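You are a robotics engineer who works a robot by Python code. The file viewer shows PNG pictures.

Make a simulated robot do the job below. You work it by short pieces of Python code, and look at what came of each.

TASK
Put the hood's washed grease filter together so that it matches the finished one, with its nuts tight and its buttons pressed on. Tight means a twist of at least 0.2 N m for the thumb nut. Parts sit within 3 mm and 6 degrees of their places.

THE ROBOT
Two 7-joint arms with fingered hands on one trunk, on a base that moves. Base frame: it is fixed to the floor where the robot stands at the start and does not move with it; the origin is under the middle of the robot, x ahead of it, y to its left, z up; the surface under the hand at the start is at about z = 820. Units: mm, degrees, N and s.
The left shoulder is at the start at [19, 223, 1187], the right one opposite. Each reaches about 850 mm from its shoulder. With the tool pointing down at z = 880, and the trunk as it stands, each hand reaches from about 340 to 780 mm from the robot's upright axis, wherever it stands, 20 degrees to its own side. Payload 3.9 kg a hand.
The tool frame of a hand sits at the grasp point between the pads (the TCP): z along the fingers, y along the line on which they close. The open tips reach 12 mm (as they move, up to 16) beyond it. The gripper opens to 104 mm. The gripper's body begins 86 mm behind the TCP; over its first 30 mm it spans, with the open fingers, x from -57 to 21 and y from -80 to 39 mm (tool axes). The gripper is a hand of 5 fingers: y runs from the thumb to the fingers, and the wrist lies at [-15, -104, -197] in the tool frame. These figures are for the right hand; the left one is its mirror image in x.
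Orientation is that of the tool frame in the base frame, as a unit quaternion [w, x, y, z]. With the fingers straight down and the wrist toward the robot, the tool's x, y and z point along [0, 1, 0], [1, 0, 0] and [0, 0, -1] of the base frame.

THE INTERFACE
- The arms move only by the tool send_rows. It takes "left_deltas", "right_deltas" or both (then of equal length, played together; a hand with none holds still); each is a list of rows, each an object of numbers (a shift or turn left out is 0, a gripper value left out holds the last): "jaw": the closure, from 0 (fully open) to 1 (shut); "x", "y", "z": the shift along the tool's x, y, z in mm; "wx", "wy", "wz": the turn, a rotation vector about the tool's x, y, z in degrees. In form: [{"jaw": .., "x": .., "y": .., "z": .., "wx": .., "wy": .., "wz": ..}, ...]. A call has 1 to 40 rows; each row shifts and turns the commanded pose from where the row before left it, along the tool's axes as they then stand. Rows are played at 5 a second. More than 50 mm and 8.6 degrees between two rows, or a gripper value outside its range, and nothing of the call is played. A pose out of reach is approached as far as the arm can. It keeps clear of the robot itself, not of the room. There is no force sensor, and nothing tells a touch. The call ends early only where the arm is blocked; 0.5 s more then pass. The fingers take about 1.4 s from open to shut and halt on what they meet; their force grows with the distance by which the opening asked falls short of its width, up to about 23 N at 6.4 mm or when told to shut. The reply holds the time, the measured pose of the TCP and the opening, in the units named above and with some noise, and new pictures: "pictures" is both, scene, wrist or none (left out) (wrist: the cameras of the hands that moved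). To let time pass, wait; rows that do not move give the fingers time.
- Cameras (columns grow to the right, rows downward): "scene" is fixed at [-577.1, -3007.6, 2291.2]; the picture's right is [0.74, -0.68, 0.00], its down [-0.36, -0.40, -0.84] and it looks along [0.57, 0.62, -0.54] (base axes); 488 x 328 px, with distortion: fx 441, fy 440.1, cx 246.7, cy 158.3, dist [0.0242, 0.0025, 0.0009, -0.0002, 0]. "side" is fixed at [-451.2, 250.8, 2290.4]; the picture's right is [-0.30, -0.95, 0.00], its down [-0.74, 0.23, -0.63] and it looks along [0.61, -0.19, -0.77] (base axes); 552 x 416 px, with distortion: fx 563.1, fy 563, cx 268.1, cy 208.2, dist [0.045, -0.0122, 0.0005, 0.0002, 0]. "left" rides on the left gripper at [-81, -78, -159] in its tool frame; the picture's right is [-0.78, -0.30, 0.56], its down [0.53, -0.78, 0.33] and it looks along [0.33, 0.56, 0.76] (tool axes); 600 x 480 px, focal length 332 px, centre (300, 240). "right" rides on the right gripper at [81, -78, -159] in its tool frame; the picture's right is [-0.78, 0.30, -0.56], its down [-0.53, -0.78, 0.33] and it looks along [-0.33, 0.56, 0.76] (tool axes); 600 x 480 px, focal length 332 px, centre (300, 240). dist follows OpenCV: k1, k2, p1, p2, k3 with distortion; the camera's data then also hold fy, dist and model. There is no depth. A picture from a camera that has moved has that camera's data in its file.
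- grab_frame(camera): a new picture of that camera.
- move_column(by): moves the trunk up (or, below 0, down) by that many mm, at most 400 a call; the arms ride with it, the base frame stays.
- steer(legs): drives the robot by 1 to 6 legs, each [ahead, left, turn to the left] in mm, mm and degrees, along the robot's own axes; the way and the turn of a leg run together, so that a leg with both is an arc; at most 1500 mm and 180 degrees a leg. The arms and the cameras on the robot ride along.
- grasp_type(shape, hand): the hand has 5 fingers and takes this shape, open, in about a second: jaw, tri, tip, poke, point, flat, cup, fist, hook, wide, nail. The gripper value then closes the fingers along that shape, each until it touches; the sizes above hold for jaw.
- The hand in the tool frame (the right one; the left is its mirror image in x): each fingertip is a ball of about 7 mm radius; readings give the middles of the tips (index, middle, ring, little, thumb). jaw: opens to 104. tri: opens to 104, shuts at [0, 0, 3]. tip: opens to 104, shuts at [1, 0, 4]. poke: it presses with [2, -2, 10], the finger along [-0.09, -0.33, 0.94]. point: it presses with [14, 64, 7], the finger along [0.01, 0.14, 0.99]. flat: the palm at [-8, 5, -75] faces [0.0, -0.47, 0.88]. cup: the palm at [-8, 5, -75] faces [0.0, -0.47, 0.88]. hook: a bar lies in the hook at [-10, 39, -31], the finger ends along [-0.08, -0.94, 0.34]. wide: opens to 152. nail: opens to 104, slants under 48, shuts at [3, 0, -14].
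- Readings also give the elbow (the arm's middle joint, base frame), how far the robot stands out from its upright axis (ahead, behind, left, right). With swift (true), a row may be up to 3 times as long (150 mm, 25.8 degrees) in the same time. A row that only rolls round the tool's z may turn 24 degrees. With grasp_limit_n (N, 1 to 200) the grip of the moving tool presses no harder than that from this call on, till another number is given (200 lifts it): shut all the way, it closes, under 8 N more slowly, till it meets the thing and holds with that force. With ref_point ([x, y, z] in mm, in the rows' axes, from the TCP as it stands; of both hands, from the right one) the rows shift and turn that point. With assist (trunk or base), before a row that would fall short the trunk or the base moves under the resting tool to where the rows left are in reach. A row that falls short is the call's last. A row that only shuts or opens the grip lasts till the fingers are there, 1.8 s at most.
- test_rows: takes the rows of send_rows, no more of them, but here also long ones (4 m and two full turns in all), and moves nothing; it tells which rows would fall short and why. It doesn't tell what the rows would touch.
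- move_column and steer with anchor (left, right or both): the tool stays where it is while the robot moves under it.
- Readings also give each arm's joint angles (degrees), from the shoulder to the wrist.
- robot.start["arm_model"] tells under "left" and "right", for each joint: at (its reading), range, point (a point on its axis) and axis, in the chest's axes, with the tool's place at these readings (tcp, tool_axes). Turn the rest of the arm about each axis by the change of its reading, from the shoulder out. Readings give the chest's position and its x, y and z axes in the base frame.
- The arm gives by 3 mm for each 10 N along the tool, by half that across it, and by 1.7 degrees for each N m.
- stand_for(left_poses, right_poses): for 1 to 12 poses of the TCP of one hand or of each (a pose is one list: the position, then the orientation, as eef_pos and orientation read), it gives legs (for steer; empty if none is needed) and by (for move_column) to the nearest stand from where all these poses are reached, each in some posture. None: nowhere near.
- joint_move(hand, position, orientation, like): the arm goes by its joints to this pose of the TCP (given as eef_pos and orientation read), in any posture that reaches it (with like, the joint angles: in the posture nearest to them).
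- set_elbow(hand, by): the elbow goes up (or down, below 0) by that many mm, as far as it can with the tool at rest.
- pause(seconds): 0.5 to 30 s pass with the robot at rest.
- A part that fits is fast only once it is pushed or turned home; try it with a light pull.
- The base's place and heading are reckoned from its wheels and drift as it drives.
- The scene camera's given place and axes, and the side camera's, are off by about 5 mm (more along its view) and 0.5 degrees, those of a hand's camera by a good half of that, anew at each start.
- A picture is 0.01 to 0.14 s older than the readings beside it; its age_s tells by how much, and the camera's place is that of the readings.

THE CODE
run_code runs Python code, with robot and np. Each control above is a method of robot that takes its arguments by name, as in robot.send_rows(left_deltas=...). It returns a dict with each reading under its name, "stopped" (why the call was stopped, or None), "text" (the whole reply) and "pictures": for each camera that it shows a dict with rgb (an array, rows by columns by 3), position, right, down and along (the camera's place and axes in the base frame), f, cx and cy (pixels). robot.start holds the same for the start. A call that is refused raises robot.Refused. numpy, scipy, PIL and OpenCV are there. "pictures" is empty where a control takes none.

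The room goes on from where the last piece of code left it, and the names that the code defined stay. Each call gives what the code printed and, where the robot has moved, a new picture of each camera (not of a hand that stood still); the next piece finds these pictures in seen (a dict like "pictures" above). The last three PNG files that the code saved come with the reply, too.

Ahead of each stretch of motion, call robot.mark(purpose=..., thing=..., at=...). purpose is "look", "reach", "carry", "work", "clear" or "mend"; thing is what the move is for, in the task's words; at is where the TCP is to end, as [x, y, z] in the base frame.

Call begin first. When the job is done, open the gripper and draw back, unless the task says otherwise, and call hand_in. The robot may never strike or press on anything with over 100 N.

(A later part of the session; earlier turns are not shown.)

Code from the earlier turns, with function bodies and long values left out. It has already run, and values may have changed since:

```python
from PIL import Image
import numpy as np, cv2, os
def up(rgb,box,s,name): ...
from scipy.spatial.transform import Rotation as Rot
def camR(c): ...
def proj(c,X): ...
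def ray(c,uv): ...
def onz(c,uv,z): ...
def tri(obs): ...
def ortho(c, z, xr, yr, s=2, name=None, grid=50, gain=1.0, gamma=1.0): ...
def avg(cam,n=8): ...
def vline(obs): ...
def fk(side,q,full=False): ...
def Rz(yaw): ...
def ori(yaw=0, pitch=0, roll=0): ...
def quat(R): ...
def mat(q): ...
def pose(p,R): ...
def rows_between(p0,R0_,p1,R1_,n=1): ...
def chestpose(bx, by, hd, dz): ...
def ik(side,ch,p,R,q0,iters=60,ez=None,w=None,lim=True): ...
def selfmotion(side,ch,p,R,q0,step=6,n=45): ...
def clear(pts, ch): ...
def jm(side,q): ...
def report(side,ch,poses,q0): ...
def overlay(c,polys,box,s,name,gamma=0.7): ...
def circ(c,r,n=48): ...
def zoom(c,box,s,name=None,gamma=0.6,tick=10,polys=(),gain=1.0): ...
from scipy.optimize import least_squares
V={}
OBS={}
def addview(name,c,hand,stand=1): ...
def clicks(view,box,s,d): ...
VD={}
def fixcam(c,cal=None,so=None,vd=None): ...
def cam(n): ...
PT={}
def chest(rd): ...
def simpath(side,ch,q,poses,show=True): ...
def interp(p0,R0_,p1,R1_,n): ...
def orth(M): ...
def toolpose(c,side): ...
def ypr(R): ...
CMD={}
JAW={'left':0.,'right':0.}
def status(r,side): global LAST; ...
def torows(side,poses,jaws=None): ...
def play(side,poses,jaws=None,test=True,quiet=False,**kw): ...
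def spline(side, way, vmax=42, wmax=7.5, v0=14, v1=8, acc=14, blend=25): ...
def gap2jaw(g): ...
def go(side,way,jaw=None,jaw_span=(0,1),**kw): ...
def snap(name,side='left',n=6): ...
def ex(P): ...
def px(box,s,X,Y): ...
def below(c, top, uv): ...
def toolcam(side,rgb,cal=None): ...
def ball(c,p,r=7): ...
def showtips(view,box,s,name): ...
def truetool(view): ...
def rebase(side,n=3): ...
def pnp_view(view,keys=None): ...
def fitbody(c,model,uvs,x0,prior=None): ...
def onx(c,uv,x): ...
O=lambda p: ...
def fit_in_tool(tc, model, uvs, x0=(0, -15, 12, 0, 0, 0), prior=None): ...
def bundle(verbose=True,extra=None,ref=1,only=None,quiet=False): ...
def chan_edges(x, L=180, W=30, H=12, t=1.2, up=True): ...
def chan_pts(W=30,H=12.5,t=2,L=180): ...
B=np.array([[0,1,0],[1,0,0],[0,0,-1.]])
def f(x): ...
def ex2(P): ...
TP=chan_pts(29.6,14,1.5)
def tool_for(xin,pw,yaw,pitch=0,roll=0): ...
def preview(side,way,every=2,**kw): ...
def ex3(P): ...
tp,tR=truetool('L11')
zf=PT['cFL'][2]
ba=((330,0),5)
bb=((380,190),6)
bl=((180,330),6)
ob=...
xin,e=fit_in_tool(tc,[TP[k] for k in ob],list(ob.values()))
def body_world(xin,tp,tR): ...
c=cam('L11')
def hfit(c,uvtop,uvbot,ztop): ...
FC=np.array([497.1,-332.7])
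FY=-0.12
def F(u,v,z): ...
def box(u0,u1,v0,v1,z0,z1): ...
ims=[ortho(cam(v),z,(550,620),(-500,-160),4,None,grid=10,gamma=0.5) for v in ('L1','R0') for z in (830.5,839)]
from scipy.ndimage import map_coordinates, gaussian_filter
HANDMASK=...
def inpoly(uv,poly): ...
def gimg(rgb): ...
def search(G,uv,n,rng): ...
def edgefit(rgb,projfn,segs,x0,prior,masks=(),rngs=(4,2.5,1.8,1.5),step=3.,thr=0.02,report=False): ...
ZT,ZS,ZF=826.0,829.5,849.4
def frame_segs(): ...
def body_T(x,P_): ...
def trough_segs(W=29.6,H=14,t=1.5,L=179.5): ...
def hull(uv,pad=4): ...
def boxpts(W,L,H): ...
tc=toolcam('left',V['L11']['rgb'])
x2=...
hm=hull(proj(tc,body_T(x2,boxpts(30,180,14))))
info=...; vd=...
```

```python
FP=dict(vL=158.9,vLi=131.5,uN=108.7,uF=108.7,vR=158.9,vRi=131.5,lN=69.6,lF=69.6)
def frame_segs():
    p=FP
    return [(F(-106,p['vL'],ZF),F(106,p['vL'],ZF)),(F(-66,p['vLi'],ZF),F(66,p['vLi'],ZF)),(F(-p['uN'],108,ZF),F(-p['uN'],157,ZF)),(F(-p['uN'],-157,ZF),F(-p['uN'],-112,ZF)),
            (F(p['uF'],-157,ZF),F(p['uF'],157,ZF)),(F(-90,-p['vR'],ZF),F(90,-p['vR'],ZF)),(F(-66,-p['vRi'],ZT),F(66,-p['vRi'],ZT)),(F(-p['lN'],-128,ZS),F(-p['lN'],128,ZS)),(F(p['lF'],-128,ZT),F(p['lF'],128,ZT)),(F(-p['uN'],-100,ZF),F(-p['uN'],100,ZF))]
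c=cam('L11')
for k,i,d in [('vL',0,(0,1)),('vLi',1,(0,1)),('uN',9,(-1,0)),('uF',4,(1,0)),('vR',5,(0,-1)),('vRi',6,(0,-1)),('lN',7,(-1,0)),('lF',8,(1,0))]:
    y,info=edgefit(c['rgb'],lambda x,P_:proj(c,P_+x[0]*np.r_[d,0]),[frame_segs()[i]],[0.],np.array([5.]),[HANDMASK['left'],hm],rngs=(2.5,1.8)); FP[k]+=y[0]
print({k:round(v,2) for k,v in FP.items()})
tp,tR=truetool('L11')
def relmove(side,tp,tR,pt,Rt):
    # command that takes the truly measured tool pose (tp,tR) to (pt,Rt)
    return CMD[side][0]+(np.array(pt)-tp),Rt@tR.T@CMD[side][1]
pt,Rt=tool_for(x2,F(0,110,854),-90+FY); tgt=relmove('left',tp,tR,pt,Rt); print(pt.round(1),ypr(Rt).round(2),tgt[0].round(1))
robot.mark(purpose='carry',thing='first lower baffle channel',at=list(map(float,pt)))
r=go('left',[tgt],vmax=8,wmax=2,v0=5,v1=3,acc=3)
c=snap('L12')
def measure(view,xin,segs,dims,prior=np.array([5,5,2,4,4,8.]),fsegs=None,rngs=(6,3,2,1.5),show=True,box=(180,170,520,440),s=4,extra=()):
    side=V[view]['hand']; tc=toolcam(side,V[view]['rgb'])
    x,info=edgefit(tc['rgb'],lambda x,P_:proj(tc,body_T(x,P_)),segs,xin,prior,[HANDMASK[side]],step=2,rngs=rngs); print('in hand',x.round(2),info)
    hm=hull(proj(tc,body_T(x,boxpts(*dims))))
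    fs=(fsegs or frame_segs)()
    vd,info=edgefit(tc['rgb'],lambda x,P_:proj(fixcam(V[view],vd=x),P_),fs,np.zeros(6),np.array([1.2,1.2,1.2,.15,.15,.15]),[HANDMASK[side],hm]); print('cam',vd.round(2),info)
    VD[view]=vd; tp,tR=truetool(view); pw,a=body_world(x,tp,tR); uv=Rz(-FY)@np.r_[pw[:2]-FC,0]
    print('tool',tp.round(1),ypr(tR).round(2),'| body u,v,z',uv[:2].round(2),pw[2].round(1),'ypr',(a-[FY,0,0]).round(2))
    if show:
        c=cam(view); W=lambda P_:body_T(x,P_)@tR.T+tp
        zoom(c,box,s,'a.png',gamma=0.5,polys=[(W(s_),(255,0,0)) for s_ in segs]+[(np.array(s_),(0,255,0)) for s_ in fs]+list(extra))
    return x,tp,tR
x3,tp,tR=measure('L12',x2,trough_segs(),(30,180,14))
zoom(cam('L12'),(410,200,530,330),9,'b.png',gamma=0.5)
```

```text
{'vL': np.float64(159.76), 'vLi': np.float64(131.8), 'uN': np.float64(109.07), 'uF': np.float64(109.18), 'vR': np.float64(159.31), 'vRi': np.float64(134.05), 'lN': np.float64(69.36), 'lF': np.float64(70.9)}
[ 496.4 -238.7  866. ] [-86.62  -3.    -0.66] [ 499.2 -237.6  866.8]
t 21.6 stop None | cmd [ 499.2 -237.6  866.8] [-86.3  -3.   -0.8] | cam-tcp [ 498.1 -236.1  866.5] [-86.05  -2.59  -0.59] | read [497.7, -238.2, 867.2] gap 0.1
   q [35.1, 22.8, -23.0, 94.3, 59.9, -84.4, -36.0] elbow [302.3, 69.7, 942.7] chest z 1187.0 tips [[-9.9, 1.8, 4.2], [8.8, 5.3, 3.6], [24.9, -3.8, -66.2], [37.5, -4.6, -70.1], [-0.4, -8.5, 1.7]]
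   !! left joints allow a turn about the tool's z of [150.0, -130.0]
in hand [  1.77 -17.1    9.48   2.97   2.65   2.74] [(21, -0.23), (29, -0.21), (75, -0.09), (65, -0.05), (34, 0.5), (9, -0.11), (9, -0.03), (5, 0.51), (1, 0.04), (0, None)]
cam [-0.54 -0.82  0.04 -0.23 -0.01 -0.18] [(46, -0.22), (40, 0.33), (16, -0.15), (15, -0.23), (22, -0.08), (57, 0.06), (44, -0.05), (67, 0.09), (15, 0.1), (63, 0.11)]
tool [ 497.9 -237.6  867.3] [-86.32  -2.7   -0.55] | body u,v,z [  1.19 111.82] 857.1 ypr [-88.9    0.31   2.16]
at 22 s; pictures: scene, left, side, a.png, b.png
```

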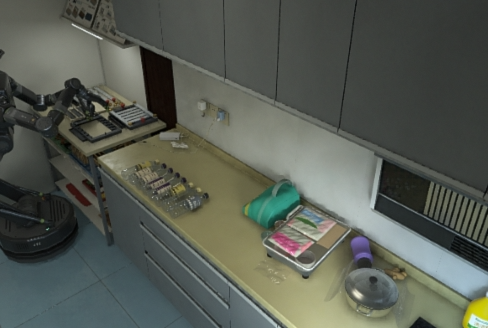

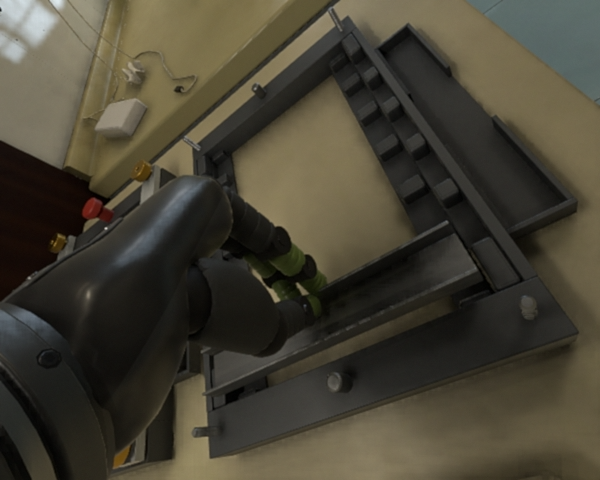

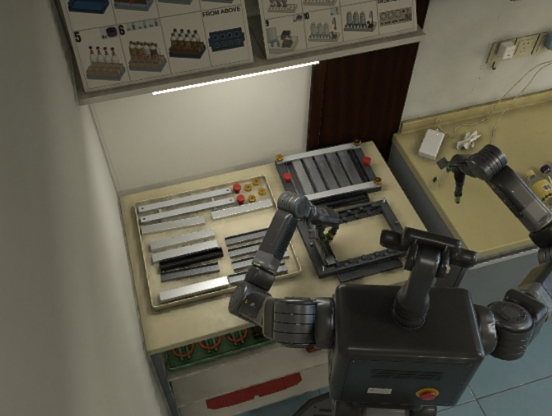

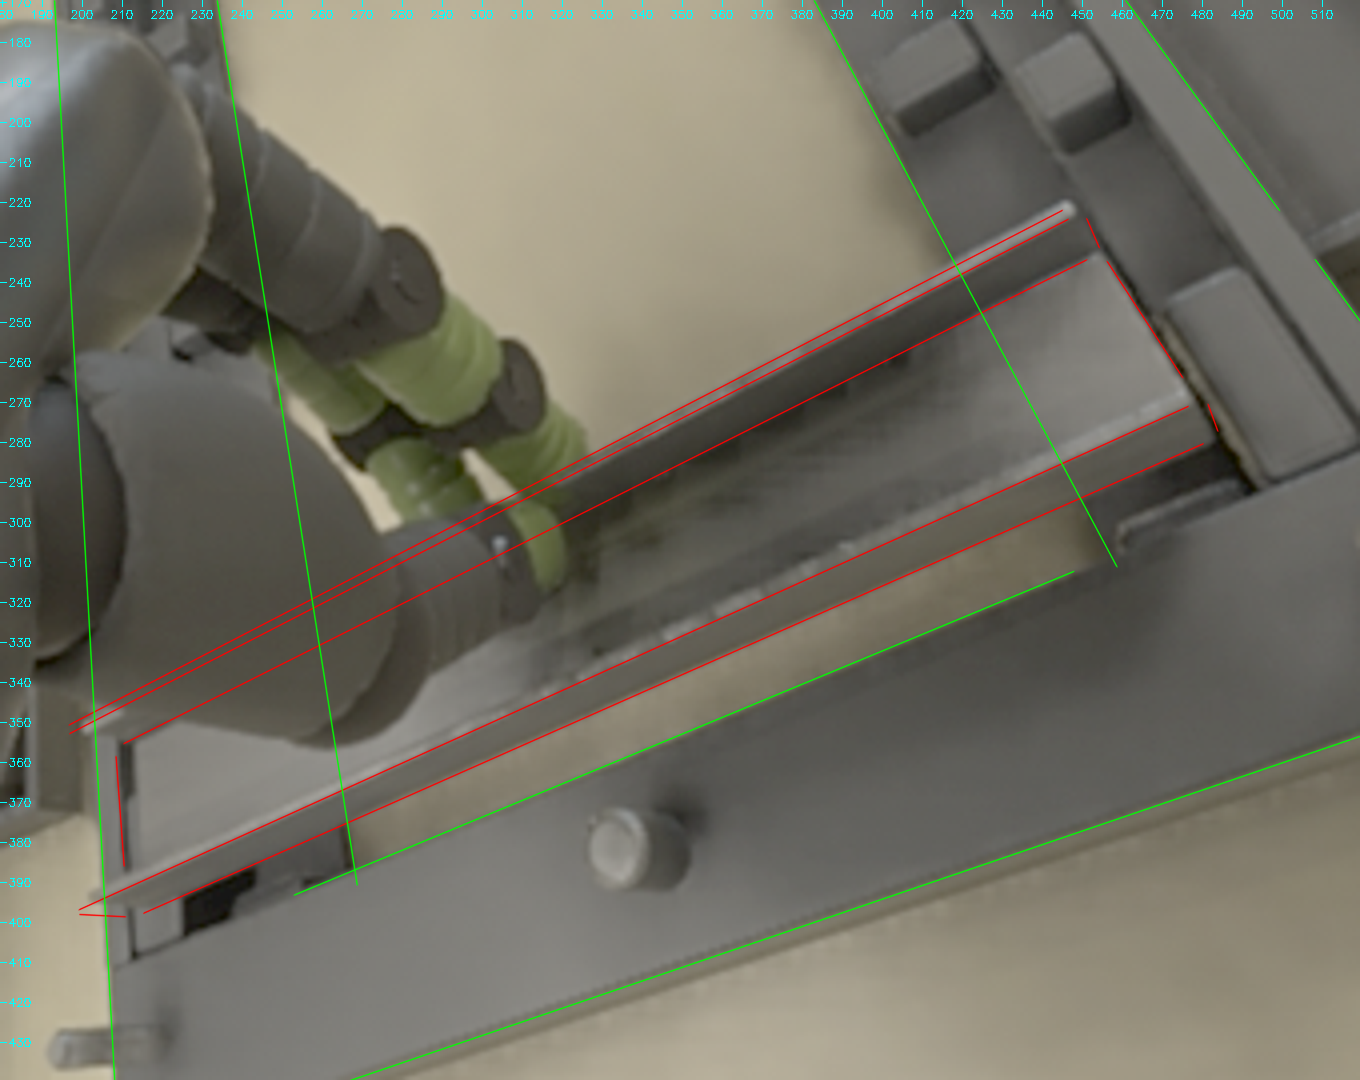

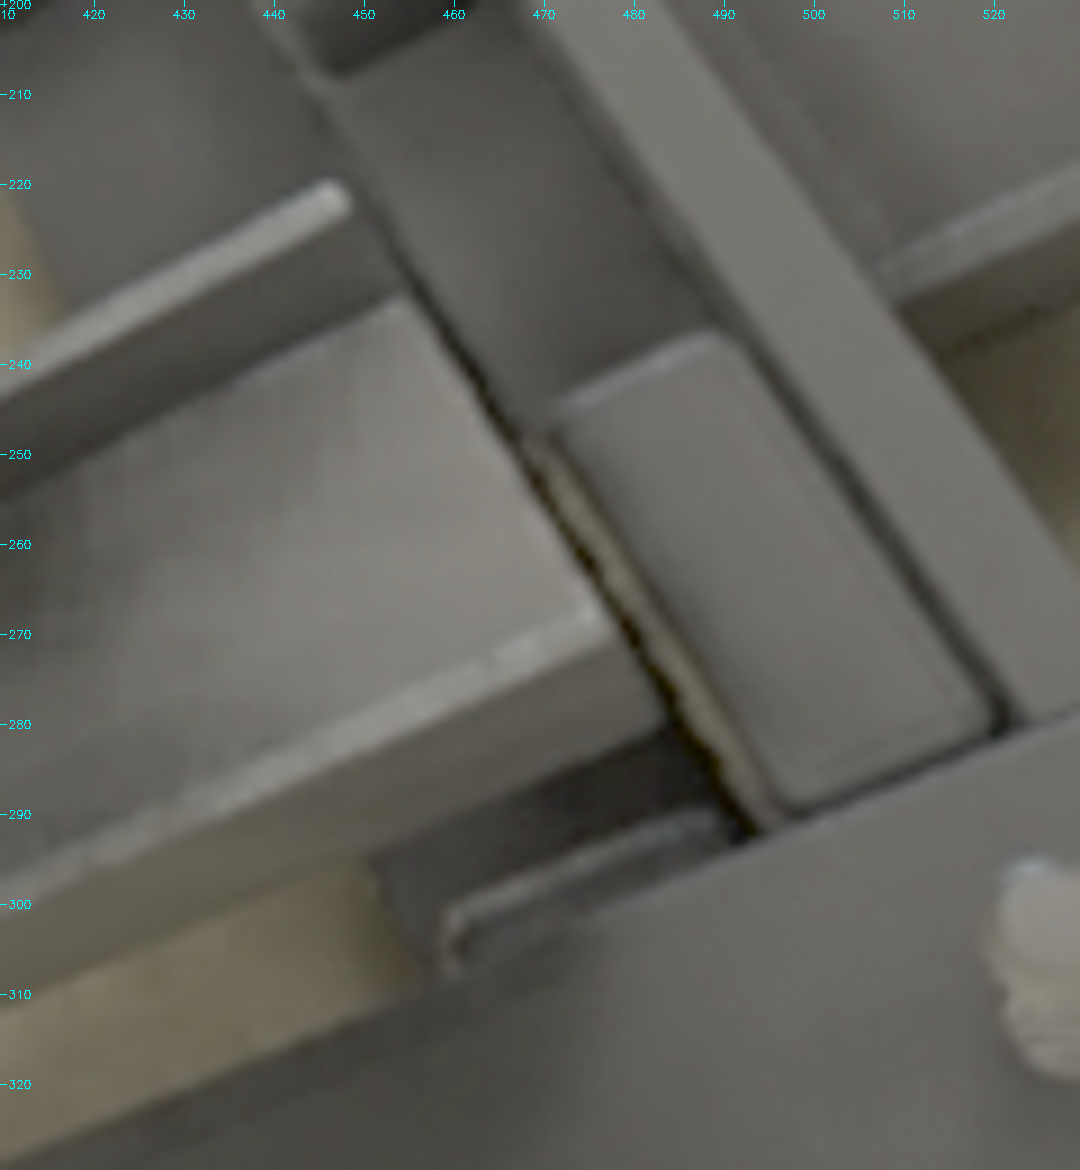

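```python
c=cam('L12'); bz=((410,200),9); print(c['position'].round(1))
def uvz(P_): return np.r_[(Rz(-FY)@np.r_[P_[:2]-FC,0])[:2],P_[2]].round(2)
print('riser base',uvz(onz(c,px(*bz,620,612),ZS)),uvz(onz(c,px(*bz,735,790),ZS)),'riser top',uvz(onz(c,px(*bz,572,470),848)),uvz(onz(c,px(*bz,765,790),848)))
print('trough end',uvz(onz(c,px(*bz,410,300),857)),uvz(onz(c,px(*bz,597,600),857)),uvz(onz(c,px(*bz,671,716),855.5)))
print('left half tooth',uvz(onz(c,px(*bz,570,862),838.5)),uvz(onz(c,px(*bz,570,850),ZS)))
def edgefit(rgb,projfn,segs,x0,prior,masks=(),rngs=(4,2.5,1.8,1.5),step=3.,thr=0.02,pts=None,xprior=None):
    Gs=[gimg(r_) for r_ in (rgb if isinstance(rgb,list) else [rgb])]; P_=[];D=[];ID=[]
    for i,(a,b) in enumerate(segs):
        a=np.array(a,float);b=np.array(b,float); n=max(3,int(np.linalg.norm(b-a)/step))
        for t in (np.arange(n)+.5)/n: P_.append(a+(b-a)*t); D.append((b-a)/np.linalg.norm(b-a)); ID.append(i)
    P_=np.array(P_);D=np.array(D);ID=np.array(ID); x=np.array(x0,float); xp=np.array(x0 if xprior is None else xprior,float)
    pf=(lambda y:(projfn(y,np.array(pts[0],float))-np.array(pts[1])).ravel()/0.5) if pts else (lambda y:[])
    if pts: x=least_squares(lambda y:np.r_[pf(y),(y-xp)/prior],x).x
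    for rng in rngs:
        uv=projfn(x,P_); t=projfn(x,P_+D)-uv; t/=np.linalg.norm(t,axis=1,keepdims=True); n=np.stack([-t[:,1],t[:,0]],1)
        ok0=(uv[:,0]>4)&(uv[:,0]<595)&(uv[:,1]>4)&(uv[:,1]<475)
        for m in masks: ok0&=~inpoly(uv,m)
        I=[];T=[];Wt=[]
        for G in Gs:
            off,g=search(G,uv,n,rng); ok=ok0&(g>thr); cnt=np.bincount(ID[ok],minlength=len(segs))
            I.append(np.where(ok)[0]); T.append((uv+off[:,None]*n)[ok]); Wt.append((np.minimum(g/0.06,1)/np.sqrt(np.maximum(cnt[ID]/6,1))/0.35/np.sqrt(len(Gs)))[ok])
        I=np.concatenate(I);T=np.vstack(T);Wt=np.concatenate(Wt)
        f=lambda y:np.r_[(((projfn(y,P_[I])-T)*n[I]).sum(1))*Wt,pf(y),(y-xp)/prior]
        x=least_squares(f,x,loss='soft_l1',f_scale=0.7).x
    e=((projfn(x,P_[I])-T)*n[I]).sum(1)
    info=[(int((ID[I]==i).sum()),round(float(np.median(e[ID[I]==i])),2) if (ID[I]==i).any() else None) for i in range(len(segs))]
    if pts: info.append((np.array(pf(x))*.5).round(1).tolist())
    return x,info
TP=chan_pts(29.6,14,1.5,179.5)
tc=toolcam('left',V['L12']['rgb'])
segs=[s_ for i,s_ in enumerate(trough_segs()) if i not in (6,9)]
x3,info=edgefit([V['L11']['rgb'],V['L12']['rgb']],lambda x,P_:proj(tc,body_T(x,P_)),segs,x2,np.array([5,5,3,4,4,8.]),[HANDMASK['left']],step=2,rngs=(2,1.5,1.5),pts=([TP['LNo'],TP['LFo'],TP['LFf'],TP['RFo']],[ob['LNo'],ob['LFo'],px((180,170),4,133,745),px(*bz,335,178)])); print(x3.round(2),info)
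tp,tR=truetool('L12'); pw,a=body_world(x3,tp,tR); print(uvz(pw),a.round(2))
print([uvz(body_T(x3,[TP[k]])[0]@tR.T+tp) for k in ['RNb','RFb','LNb','LFb']])
```

```text
[ 413.1 -151.2 1029.8]
riser base [-89.75 110.1  829.5 ] [-89.96 122.91 829.5 ] riser top [-91.1  107.84 848.  ] [-90.72 128.92 848.  ]
trough end [-88.28  97.93 857.  ] [-88.35 118.75 857.  ] [-88.48 125.62 855.5 ]
left half tooth [-80.07 125.65 838.5 ] [-80.22 122.37 829.5 ]
[  1.5  -15.56  14.36   5.91   3.33   1.74] [(67, -0.24), (53, -0.4), (92, -0.12), (126, -0.21), (65, 0.77), (18, -0.12), (5, -0.23), (6, 0.75), [0.1, 1.5, 0.4, -0.0, 0.3, 0.7, 1.4, 0.2]]
[  0.99 110.03 852.26] [-87.95   3.24   2.78]
[array([-89.16, 121.64, 848.75]), array([-88.04,  92.11, 847.08]), array([ 90.02, 127.95, 857.44]), array([ 91.14,  98.42, 855.77])]
at 22 s; pictures: none, as the robot has not moved
```

```python
x3,info=edgefit([V['L11']['rgb'],V['L12']['rgb']],lambda x,P_:proj(tc,body_T(x,P_)),segs,x2,np.array([5,5,.4,4,.25,8.]),[HANDMASK['left']],step=2,rngs=(2,1.5,1.5),pts=([TP['LNo'],TP['LFo'],TP['LFf'],TP['RFo']],[ob['LNo'],ob['LFo'],px((180,170),4,133,745),px(*bz,335,178)]),xprior=[2,-16.5,12,3,0.4,3.5]); print(x3.round(2),info)
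pw,a=body_world(x3,tp,tR); print(uvz(pw),a.round(2))
print([uvz(body_T(x3,[TP[k]])[0]@tR.T+tp) for k in ['RNb','RFb','LNb','LFb']])
pt,Rt=tool_for(x3,F(0.6,110,ZS+0.3),-90+FY); tgt=relmove('left',tp,tR,pt,Rt); print(pt.round(1),ypr(Rt).round(2),tgt[0].round(1),CMD['left'][0])
```

```text
[  1.96 -16.69  11.1    3.21   0.5    3.41] [(62, -0.24), (59, -0.21), (151, -0.1), (122, -0.08), (64, 0.58), (18, -0.0), (5, -0.88), (6, 0.18), [0.4, 1.5, 0.1, -0.4, 0.5, -0.8, 1.1, 0.7]]
[  1.4  111.34 855.45] [-8.974e+01  4.900e-01  2.000e-02]
[array([-88.45, 125.55, 855.55]), array([-88.25,  95.95, 855.29]), array([ 91.05, 126.73, 855.61]), array([ 91.25,  97.14, 855.36])]
[ 497.  -238.8  841.8] [-86.69  -3.19  -0.6 ] [ 498.3 -238.8  841.3] [ 499.18740351 -237.59803801  866.78334882]
at 22 s; pictures: none, as the robot has not moved
```

```python
pt,Rt=tool_for(x3,F(0.4,110,ZS+0.3),-90+FY); tgt=relmove('left',tp,tR,pt,Rt)
robot.mark(purpose='carry',thing='first lower baffle channel',at=list(map(float,pt)))
r=play('left',[(tgt[0]+[0,0,h],tgt[1]) for h in (23,18,12,7,3,0)])
c=snap('L13')
def locate(view,masks=(),fsegs=None,prior=np.array([1.2,1.2,1.2,.15,.15,.15]),rngs=(5,3,2,1.5)):
    side=V[view]['hand']; fs=(fsegs or frame_segs)()
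    vd,info=edgefit(V[view]['rgb'],lambda x,P_:proj(fixcam(V[view],vd=x),P_),fs,np.zeros(6),prior,[HANDMASK[side]]+list(masks),rngs=rngs); VD[view]=vd
    tp,tR=truetool(view); print('cam',vd.round(2),info,'\n tool',tp.round(1),ypr(tR).round(2),'cmd-true',(CMD[side][0]-tp).round(1)); return tp,tR
tc=toolcam('left',V['L13']['rgb']); hm=hull(proj(tc,body_T(x3,boxpts(30,180,14))))
tp,tR=locate('L13',[hm]); pw,a=body_world(x3,tp,tR); print(uvz(pw),a.round(2))
zoom(tc,(180,170,520,440),4,'a.png',gamma=0.5,polys=[(body_T(x3,s_),(255,0,0)) for s_ in trough_segs()[:1]+trough_segs()[2:3]])
zoom(tc,(410,190,530,320),9,'b.png',gamma=0.5)
```

```text
t 23.2 stop None | cmd [ 498.1 -238.8  841.3] [-86.6  -3.5  -0.8] | cam-tcp [ 500.4 -238.9  841.2] [-86.63  -3.32  -0.51] | read [498.3, -238.5, 841.4] gap 0.1
   q [32.9, 22.5, -23.3, 92.0, 59.8, -81.2, -39.3] elbow [292.6, 72.3, 934.0] chest z 1187.0 tips [[-9.9, 1.8, 4.2], [8.0, 4.3, 3.6], [24.9, -3.8, -66.2], [37.5, -4.6, -70.1], [-0.4, -8.5, 1.7]]
   !! left joints allow a turn about the tool's z of [150.0, -130.0]
cam [ 1.57 -1.37 -1.82 -0.16 -0.15 -0.03] [(54, -0.0), (0, None), (16, -0.12), (9, 0.05), (29, -0.03), (57, 0.1), (44, -0.04), (71, 0.07), (12, -0.03), (65, -0.01)] 
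 tool [ 497.2 -239.   842. ] [-86.79  -3.35  -0.65] cmd-true [ 0.9  0.1 -0.7]
[7.7000e-01 1.0983e+02 8.2989e+02] [-9.022e+01 -1.600e-01 -4.000e-02]
at 23 s; pictures: scene, left, side, a.png, b.png
```

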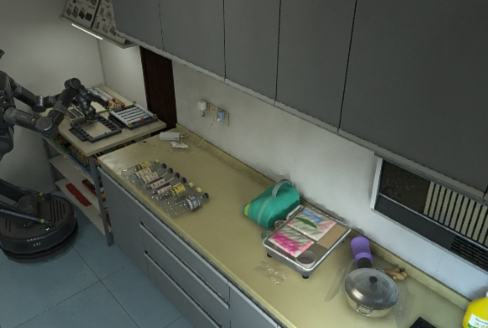

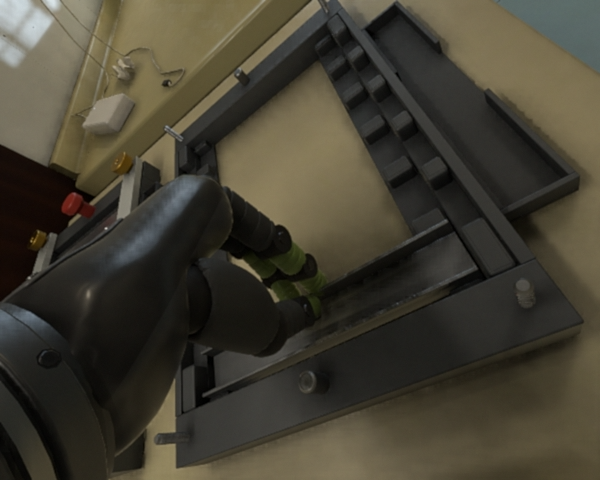

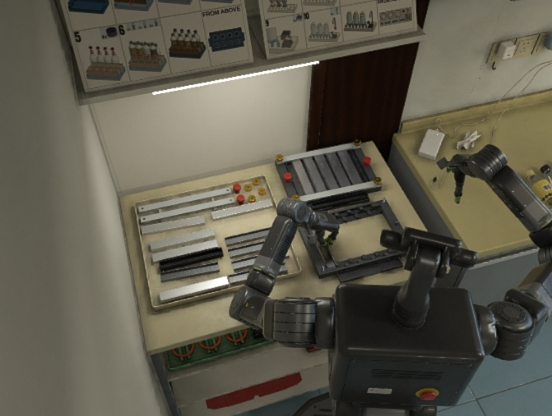

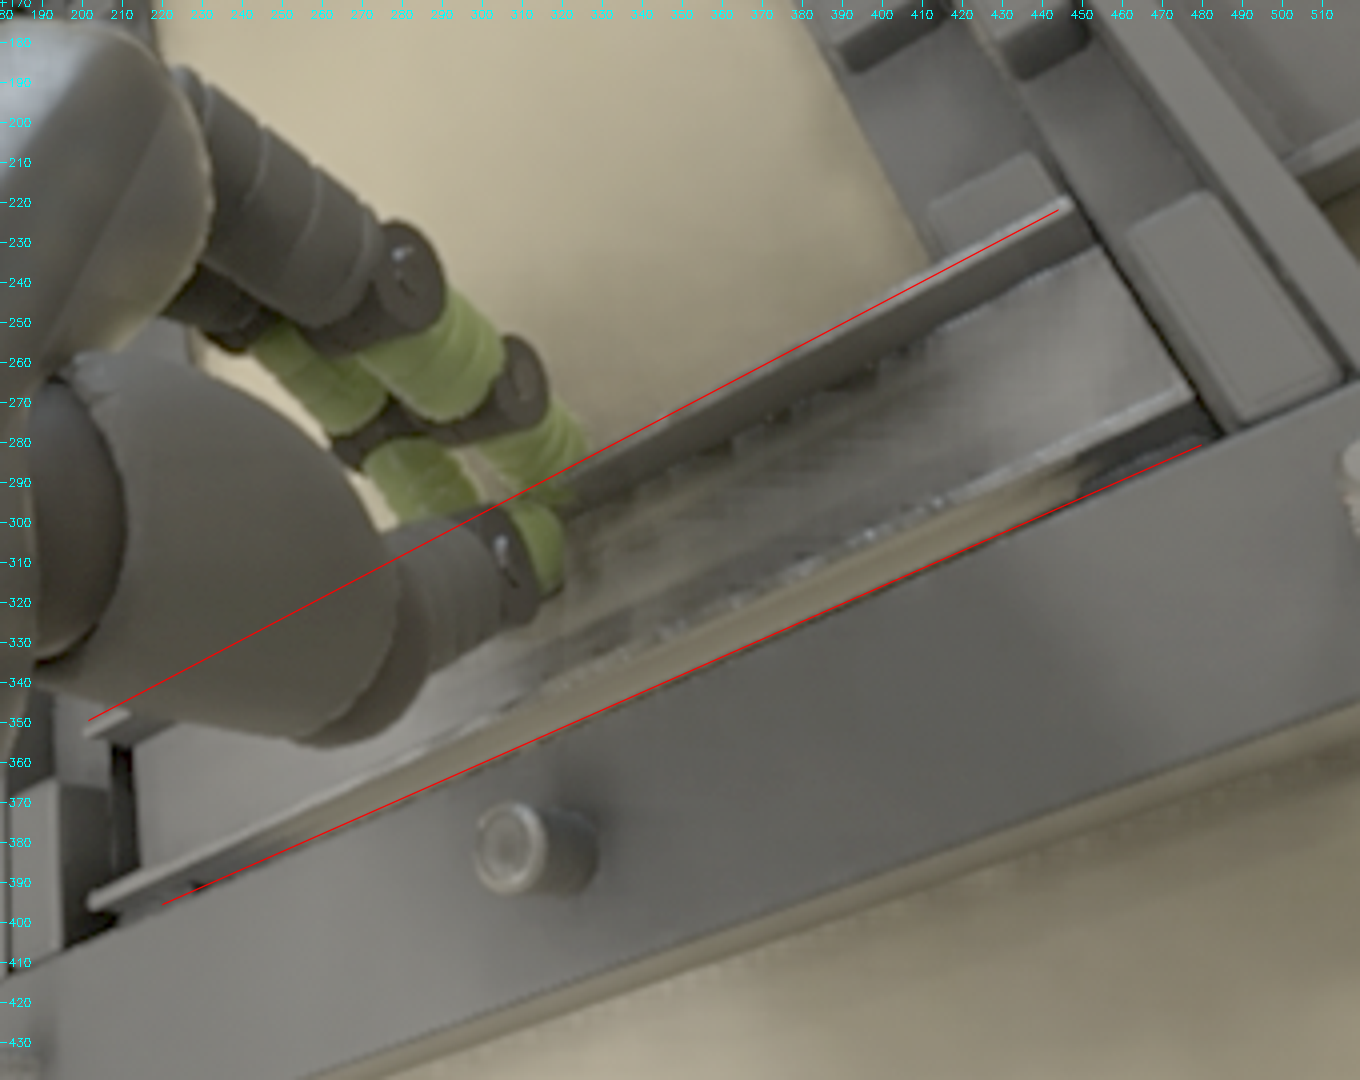

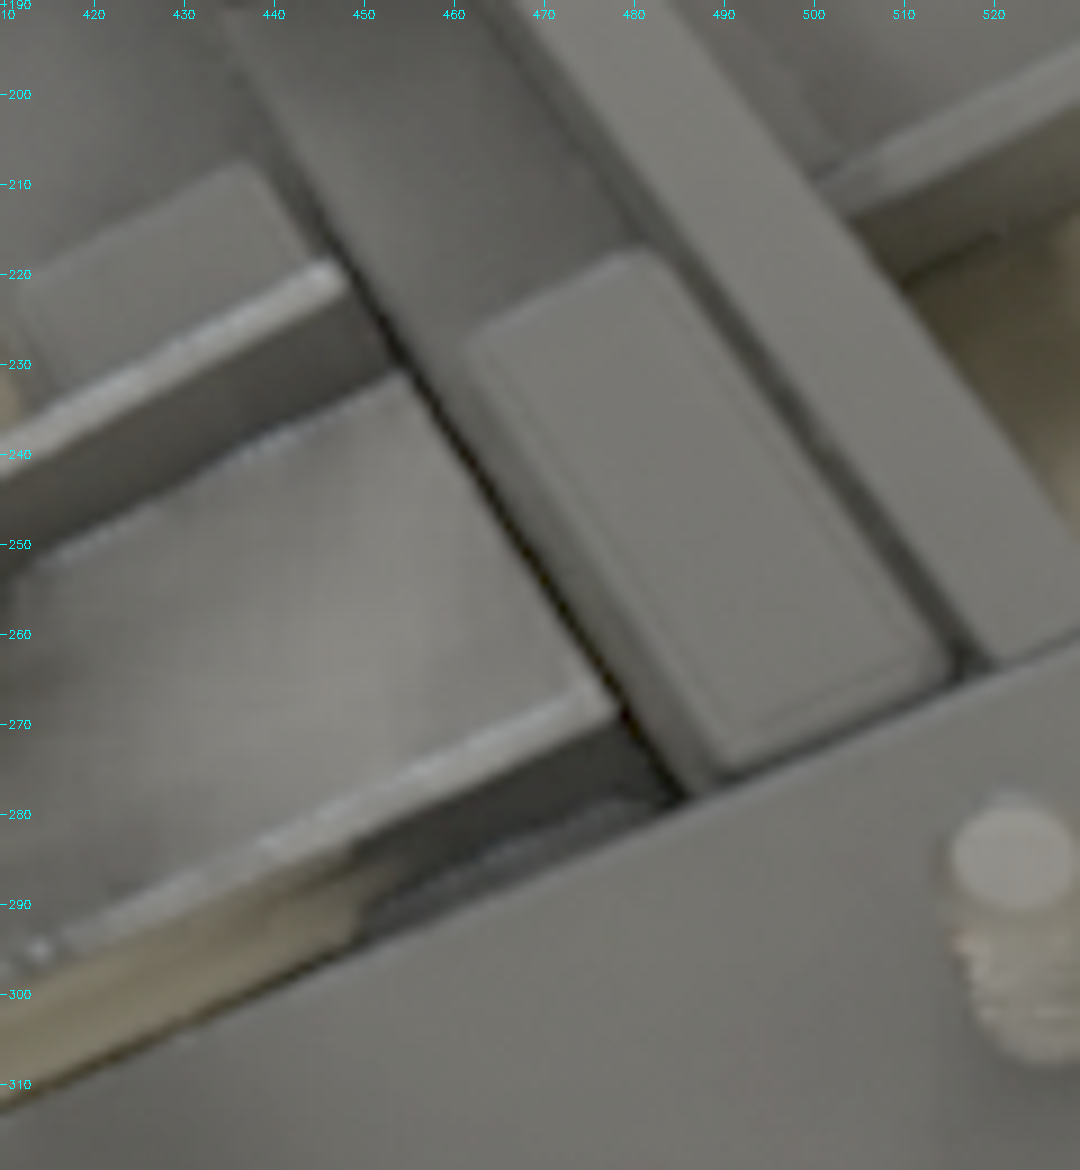

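```python
def hold(side): return (CMD[side][0].copy(),CMD[side][1].copy())
def setjaw(side,j,**kw):
    r=robot.send_rows(**{side+'_deltas':[dict(jaw=float(j))]},**kw); JAW[side]=j; status(r,side); return r
def mark(purpose,thing,at): robot.mark(purpose=purpose,thing=thing,at=[round(float(a),1) for a in at])
def chain(side,parts):
    # parts: list of ('way',way,kw) or ('jaw',value); joined into one list of rows
    keep=CMD[side]; ps=[]; js=[]
    for p in parts:
        if p[0]=='jaw': ps.append(CMD[side]); js.append(p[1])
        else:
            kw=dict(p[2]) if len(p)>2 else {}; ja=kw.pop('jaw_at',None)
            s_=spline(side,p[1],**kw); j=[None]*len(s_)
            if ja: j[min(ja[0],len(j)-1)]=ja[1]
            ps+=s_; js+=j; CMD[side]=s_[-1]
    CMD[side]=keep; return ps,js
p,R=hold('left')
mark('clear','first lower baffle channel',p+[0,0,30])
ps,js=chain('left',[('jaw',gap2jaw(13)),('way',[(p+[0,0,25],R)],dict(v0=8,v1=20))]); r=play('left',ps,js,quiet=True)
wall=np.array([612.0,-22.6]); yaw=-1.0
g=np.array([wall[0]+2,wall[1],841.6]); Rg=ori(yaw,-3)
mark('reach','second lower baffle channel',g)
way=[(p+[0,0,58],R),(g+[0,0,50],Rg),(g,Rg)]
preview('left',way,every=3)
r=go('left',way,v0=20,v1=4,acc=9,blend=20)
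c=snap('L14'); zoom(c,(170,120,570,480),3.3,'a.png',gamma=0.7)
```

```text
[ 498. -239.  880.] -87.0 [ 36.  23. -23.  94.  61. -85. -36.] 0.0 [307.  67. 946.]
[ 522. -195.  898.] -69.0 [ 33.  27. -17. 101.  55. -84. -21.] 0.0 [297.  96. 944.]
[ 551. -141.  896.] -48.0 [ 28.  30. -12. 105.  44. -82.  -6.] 0.0 [278. 119. 938.]
[579. -87. 894.] -27.0 [ 25.  31.  -8. 106.  31. -83.   9.] 0.0 [268. 128. 934.]
[608. -34. 892.] -5.0 [ 25.  30.  -5. 104.  18. -86.  23.] 0.0 [268. 125. 933.]
[614. -23. 842.] -1.0 [ 21.  28.  -5.  99.  13. -79.  26.] 0.0 [249. 123. 920.]
t 28.9 stop None | cmd [614.  -22.6 841.6] [-1. -3.  0.] | cam-tcp [614.5 -22.1 841.7] [-1.   -3.04  0.12] | read [613.9, -22.8, 842.6] gap 13.0
   q [21.0, 27.8, -4.3, 99.7, 12.9, -79.4, 25.4] elbow [247.4, 122.1, 920.0] chest z 1187.1 tips [[-8.1, 13.5, 3.3], [8.8, 12.9, 4.0], [25.0, -7.4, -55.8], [37.9, -8.0, -61.8], [0.3, -14.6, 3.0]]
   !! left joints allow a turn about the tool's z of [150.0, -160.0]
at 29 s; pictures: scene, left, side, a.png
```

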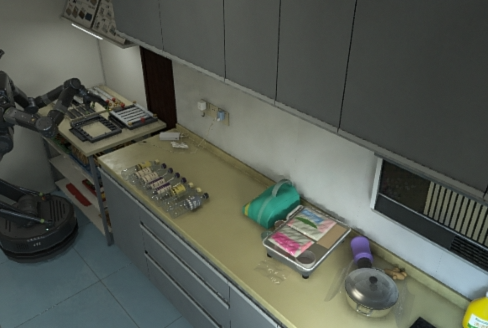

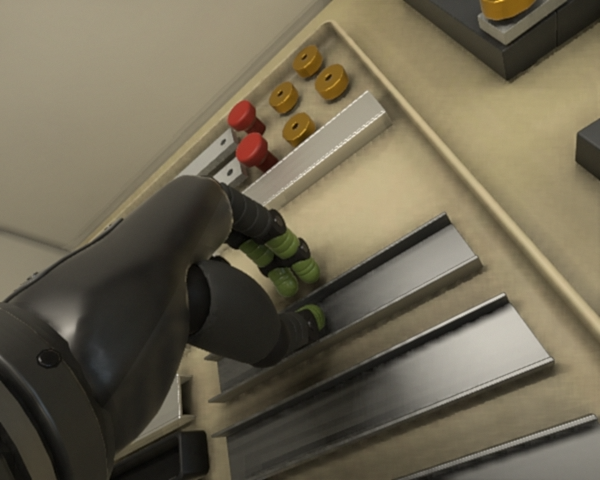

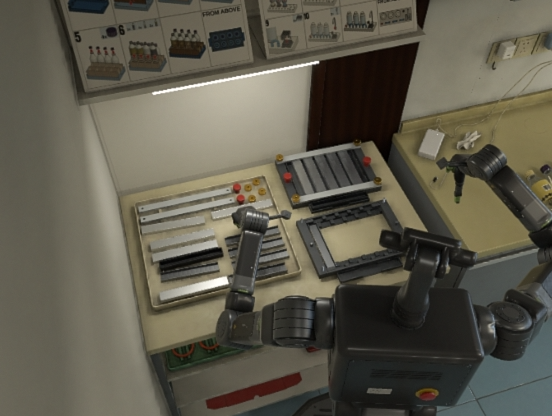

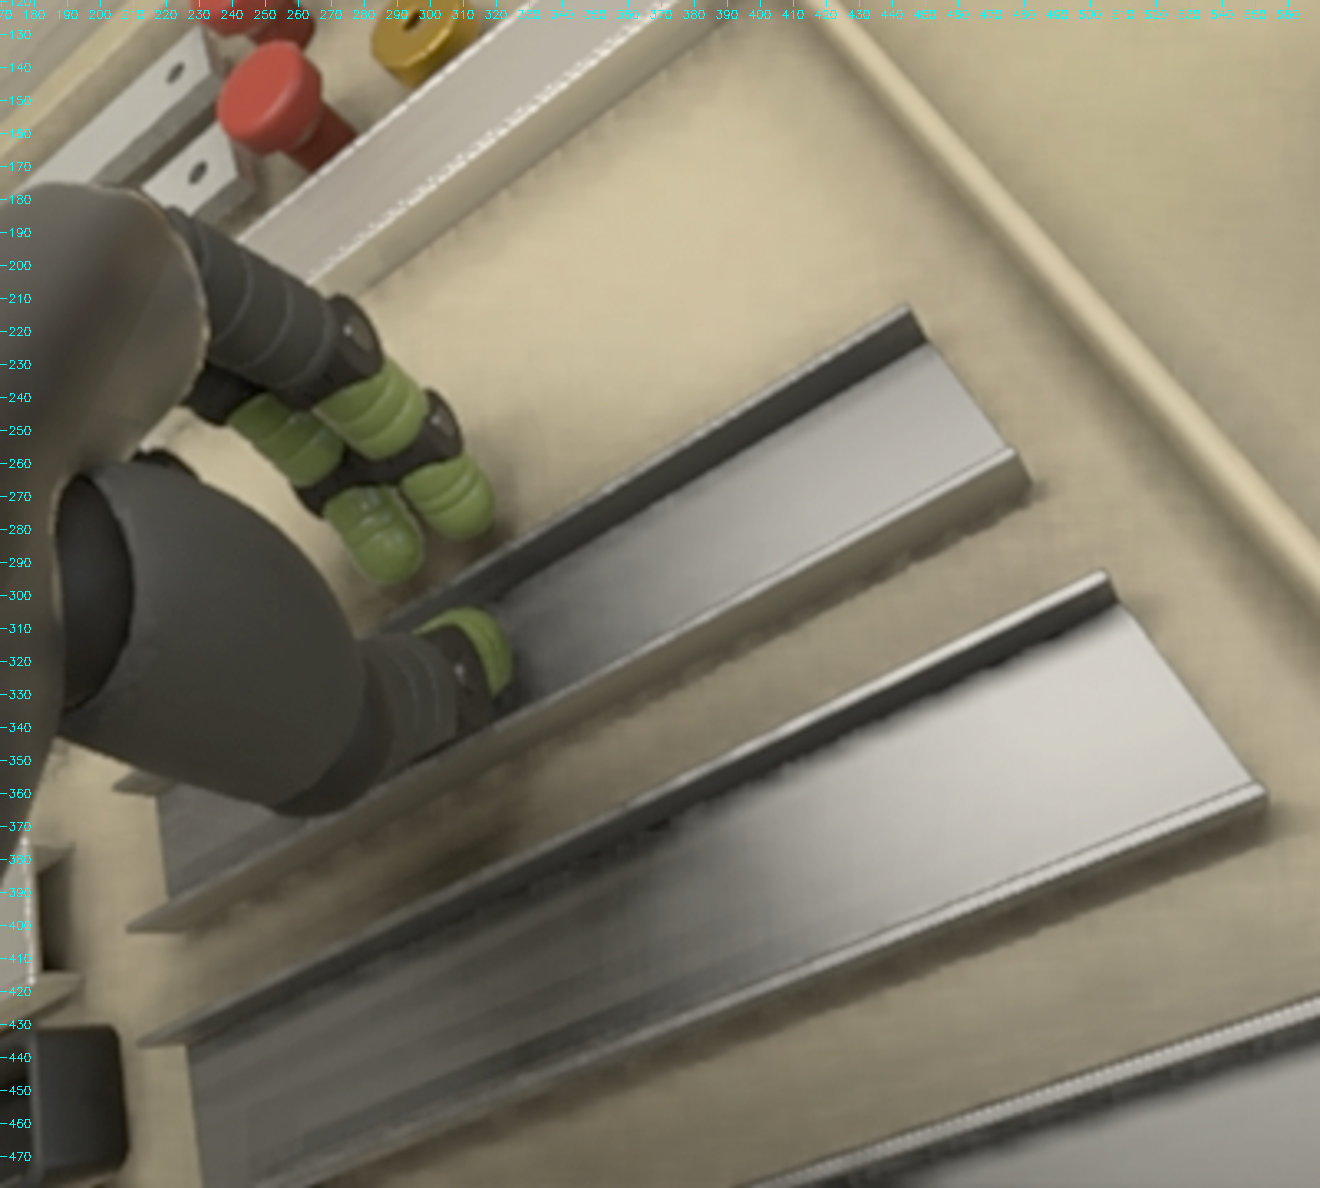

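```python
XT0=np.array([0.5,-16.6,11.5,3.0,0.3,3.4])
SLOTV=[110,66,22,-22,-66,-110]
def carry_trough(i,name,zh=860):
    p,R=hold('left'); pt,Rt=tool_for(XT0,F(0.4,SLOTV[i],zh),-90+FY)
    mark('reach',name,p); r=setjaw('left',1.0,grasp_limit_n=15)
    mark('carry',name,pt)
    way=[(np.r_[p[:2],905],R),(np.r_[pt[:2],905],Rt),(pt,Rt)]
    return go('left',way,v0=6,acc=10,v1=6,blend=25)
r=carry_trough(1,'second lower baffle channel')
c=snap('L15'); zoom(c,(180,170,520,440),4,'a.png',gamma=0.5)
```

```text
t 30.1 stop None | cmd [614.  -22.6 841.6] [-1. -3.  0.] | cam-tcp [614.6 -22.4 841.8] [-1.03 -3.07  0.1 ] | read [613.9, -23.0, 842.7] gap 0.1
   q [21.0, 27.8, -4.3, 99.7, 12.9, -79.4, 25.4] elbow [247.4, 122.1, 920.0] chest z 1187.0 tips [[-7.7, 5.7, 3.6], [9.0, 4.9, 2.8], [24.7, -5.8, -57.4], [35.8, -8.4, -63.8], [-0.4, -6.7, 2.4]]
   !! left joints allow a turn about the tool's z of [150.0, -160.0]
t 34.8 stop None | cmd [ 498.1 -282.7  872.4] [-86.7  -3.   -0.4] | cam-tcp [ 499.8 -282.4  871.2] [-86.59  -3.06  -0.44] | read [498.8, -281.8, 871.9] gap 0.1
   q [38.8, 17.9, -26.5, 90.5, 56.9, -83.3, -34.2] elbow [310.9, 36.3, 947.5] chest z 1186.9 tips [[-7.7, 3.6, 4.4], [7.6, 3.6, 3.8], [25.2, -5.3, -65.6], [37.2, -6.2, -70.6], [-0.6, -7.3, 1.6]]
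   !! left joints allow a turn about the tool's z of [140.0, -120.0]
at 35 s; pictures: scene, left, side, a.png
```

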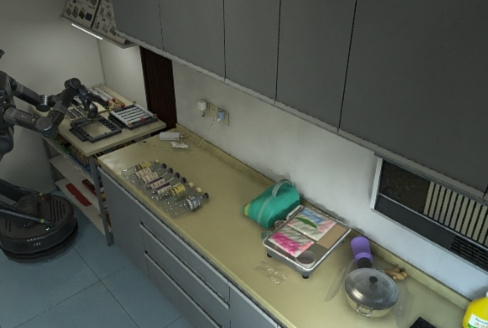

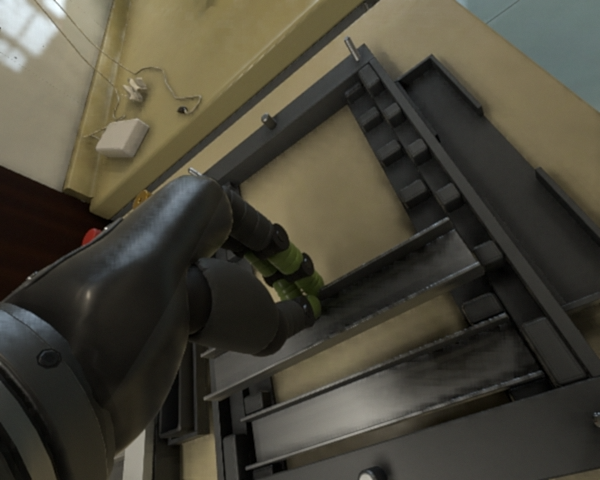

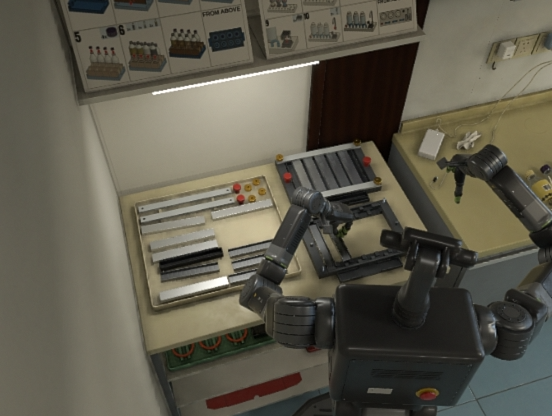

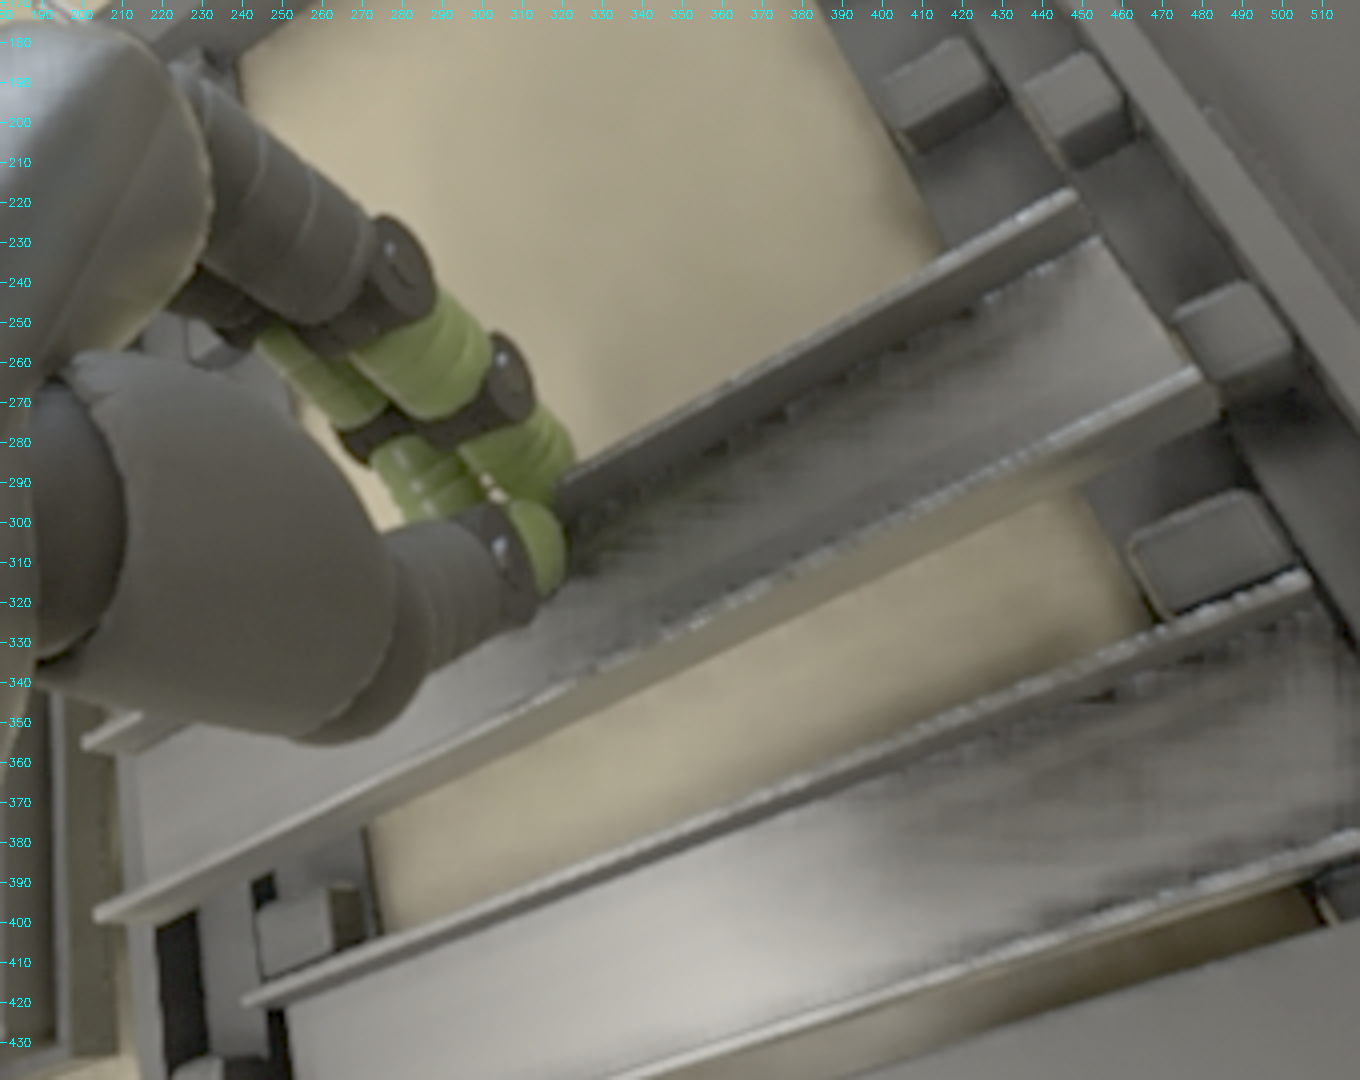

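```python
TSEG=[s_ for i,s_ in enumerate(trough_segs()) if i not in (6,9)]
def seat_pts(u,v,z,P_,yaw=0): return (np.array(P_,float)@B)@ori(-90+FY+yaw).T+F(u,v,z)
def meas_trough(view,cl,bx=((180,170),4),xp=XT0,prior=np.array([5,5,.6,3,.3,8.]),placed=()):
    tc=toolcam('left',V[view]['rgb'])
    x,info=edgefit(tc['rgb'],lambda x,P_:proj(tc,body_T(x,P_)),TSEG,xp,prior,[HANDMASK['left']],step=2,rngs=(2,1.5,1.5),pts=([TP[k] for k in cl],[px(*bx,*v) for v in cl.values()])); print('in hand',x.round(2),info)
    hm=hull(proj(tc,body_T(x,boxpts(30,180,14))))
    ms=[hm]+[hull(proj(cam(view),seat_pts(0.4,SLOTV[i],ZS,boxpts(30,180,14))),5) for i in placed]
    tp,tR=locate(view,ms); pw,a=body_world(x,tp,tR); print('body',uvz(pw),a.round(2))
    c=cam(view)
    print('near end gap line',[uvz(body_T(x,[TP[k]])[0]@tR.T+tp).tolist() for k in ['RNb','RFb']])
    pol=[(body_T(x,s_)@tR.T+tp,(255,0,0)) for s_ in TSEG]+[(np.array(s_),(0,255,0)) for s_ in frame_segs()]
    for i in placed: pol+=[(seat_pts(0.4,SLOTV[i],ZS,s_),(0,128,255)) for s_ in trough_segs()[0:1]+trough_segs()[3:4]+trough_segs()[5:7]]
    zoom(c,(180,40,600,480),3,'a.png',gamma=0.5,polys=pol,tick=20)
    return x,tp,tR
x,tp,tR=meas_trough('L15',dict(LNo=(92,921),LFo=(81,741),LFf=(135,757),RFo=(1070,187),RFf=(1101,236),RNo=(1205,378),RNb=(1224,414)),placed=[0])
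```

```text
in hand [  0.57 -16.59  12.25   2.19   1.88   1.33] [(29, -0.04), (21, -0.18), (74, -0.25), (53, -0.09), (35, 0.56), (8, -0.07), (5, 0.73), (2, -0.32), [1.2, 0.3, -0.1, -0.3, 0.1, -0.2, 1.0, 0.1, -0.6, -0.1, 0.4, -0.3, -0.8, -0.1]]
cam [ 0.74 -0.95 -1.67 -0.17 -0.03 -0.17] [(0, None), (42, 0.29), (5, -0.04), (15, 0.0), (14, -0.11), (58, 0.04), (44, -0.02), (54, 0.09), (4, 0.23), (64, -0.08)] 
 tool [ 497.9 -282.5  872.5] [-86.82  -3.12  -0.41] cmd-true [ 0.3 -0.2 -0.1]
body [2.2000e-01 6.6110e+01 8.5932e+02] [-88.14  -0.93   1.52]
near end gap line [[-89.95, 77.76, 856.7], [-88.93, 48.18, 857.18]]
at 35 s; pictures: a.png
```

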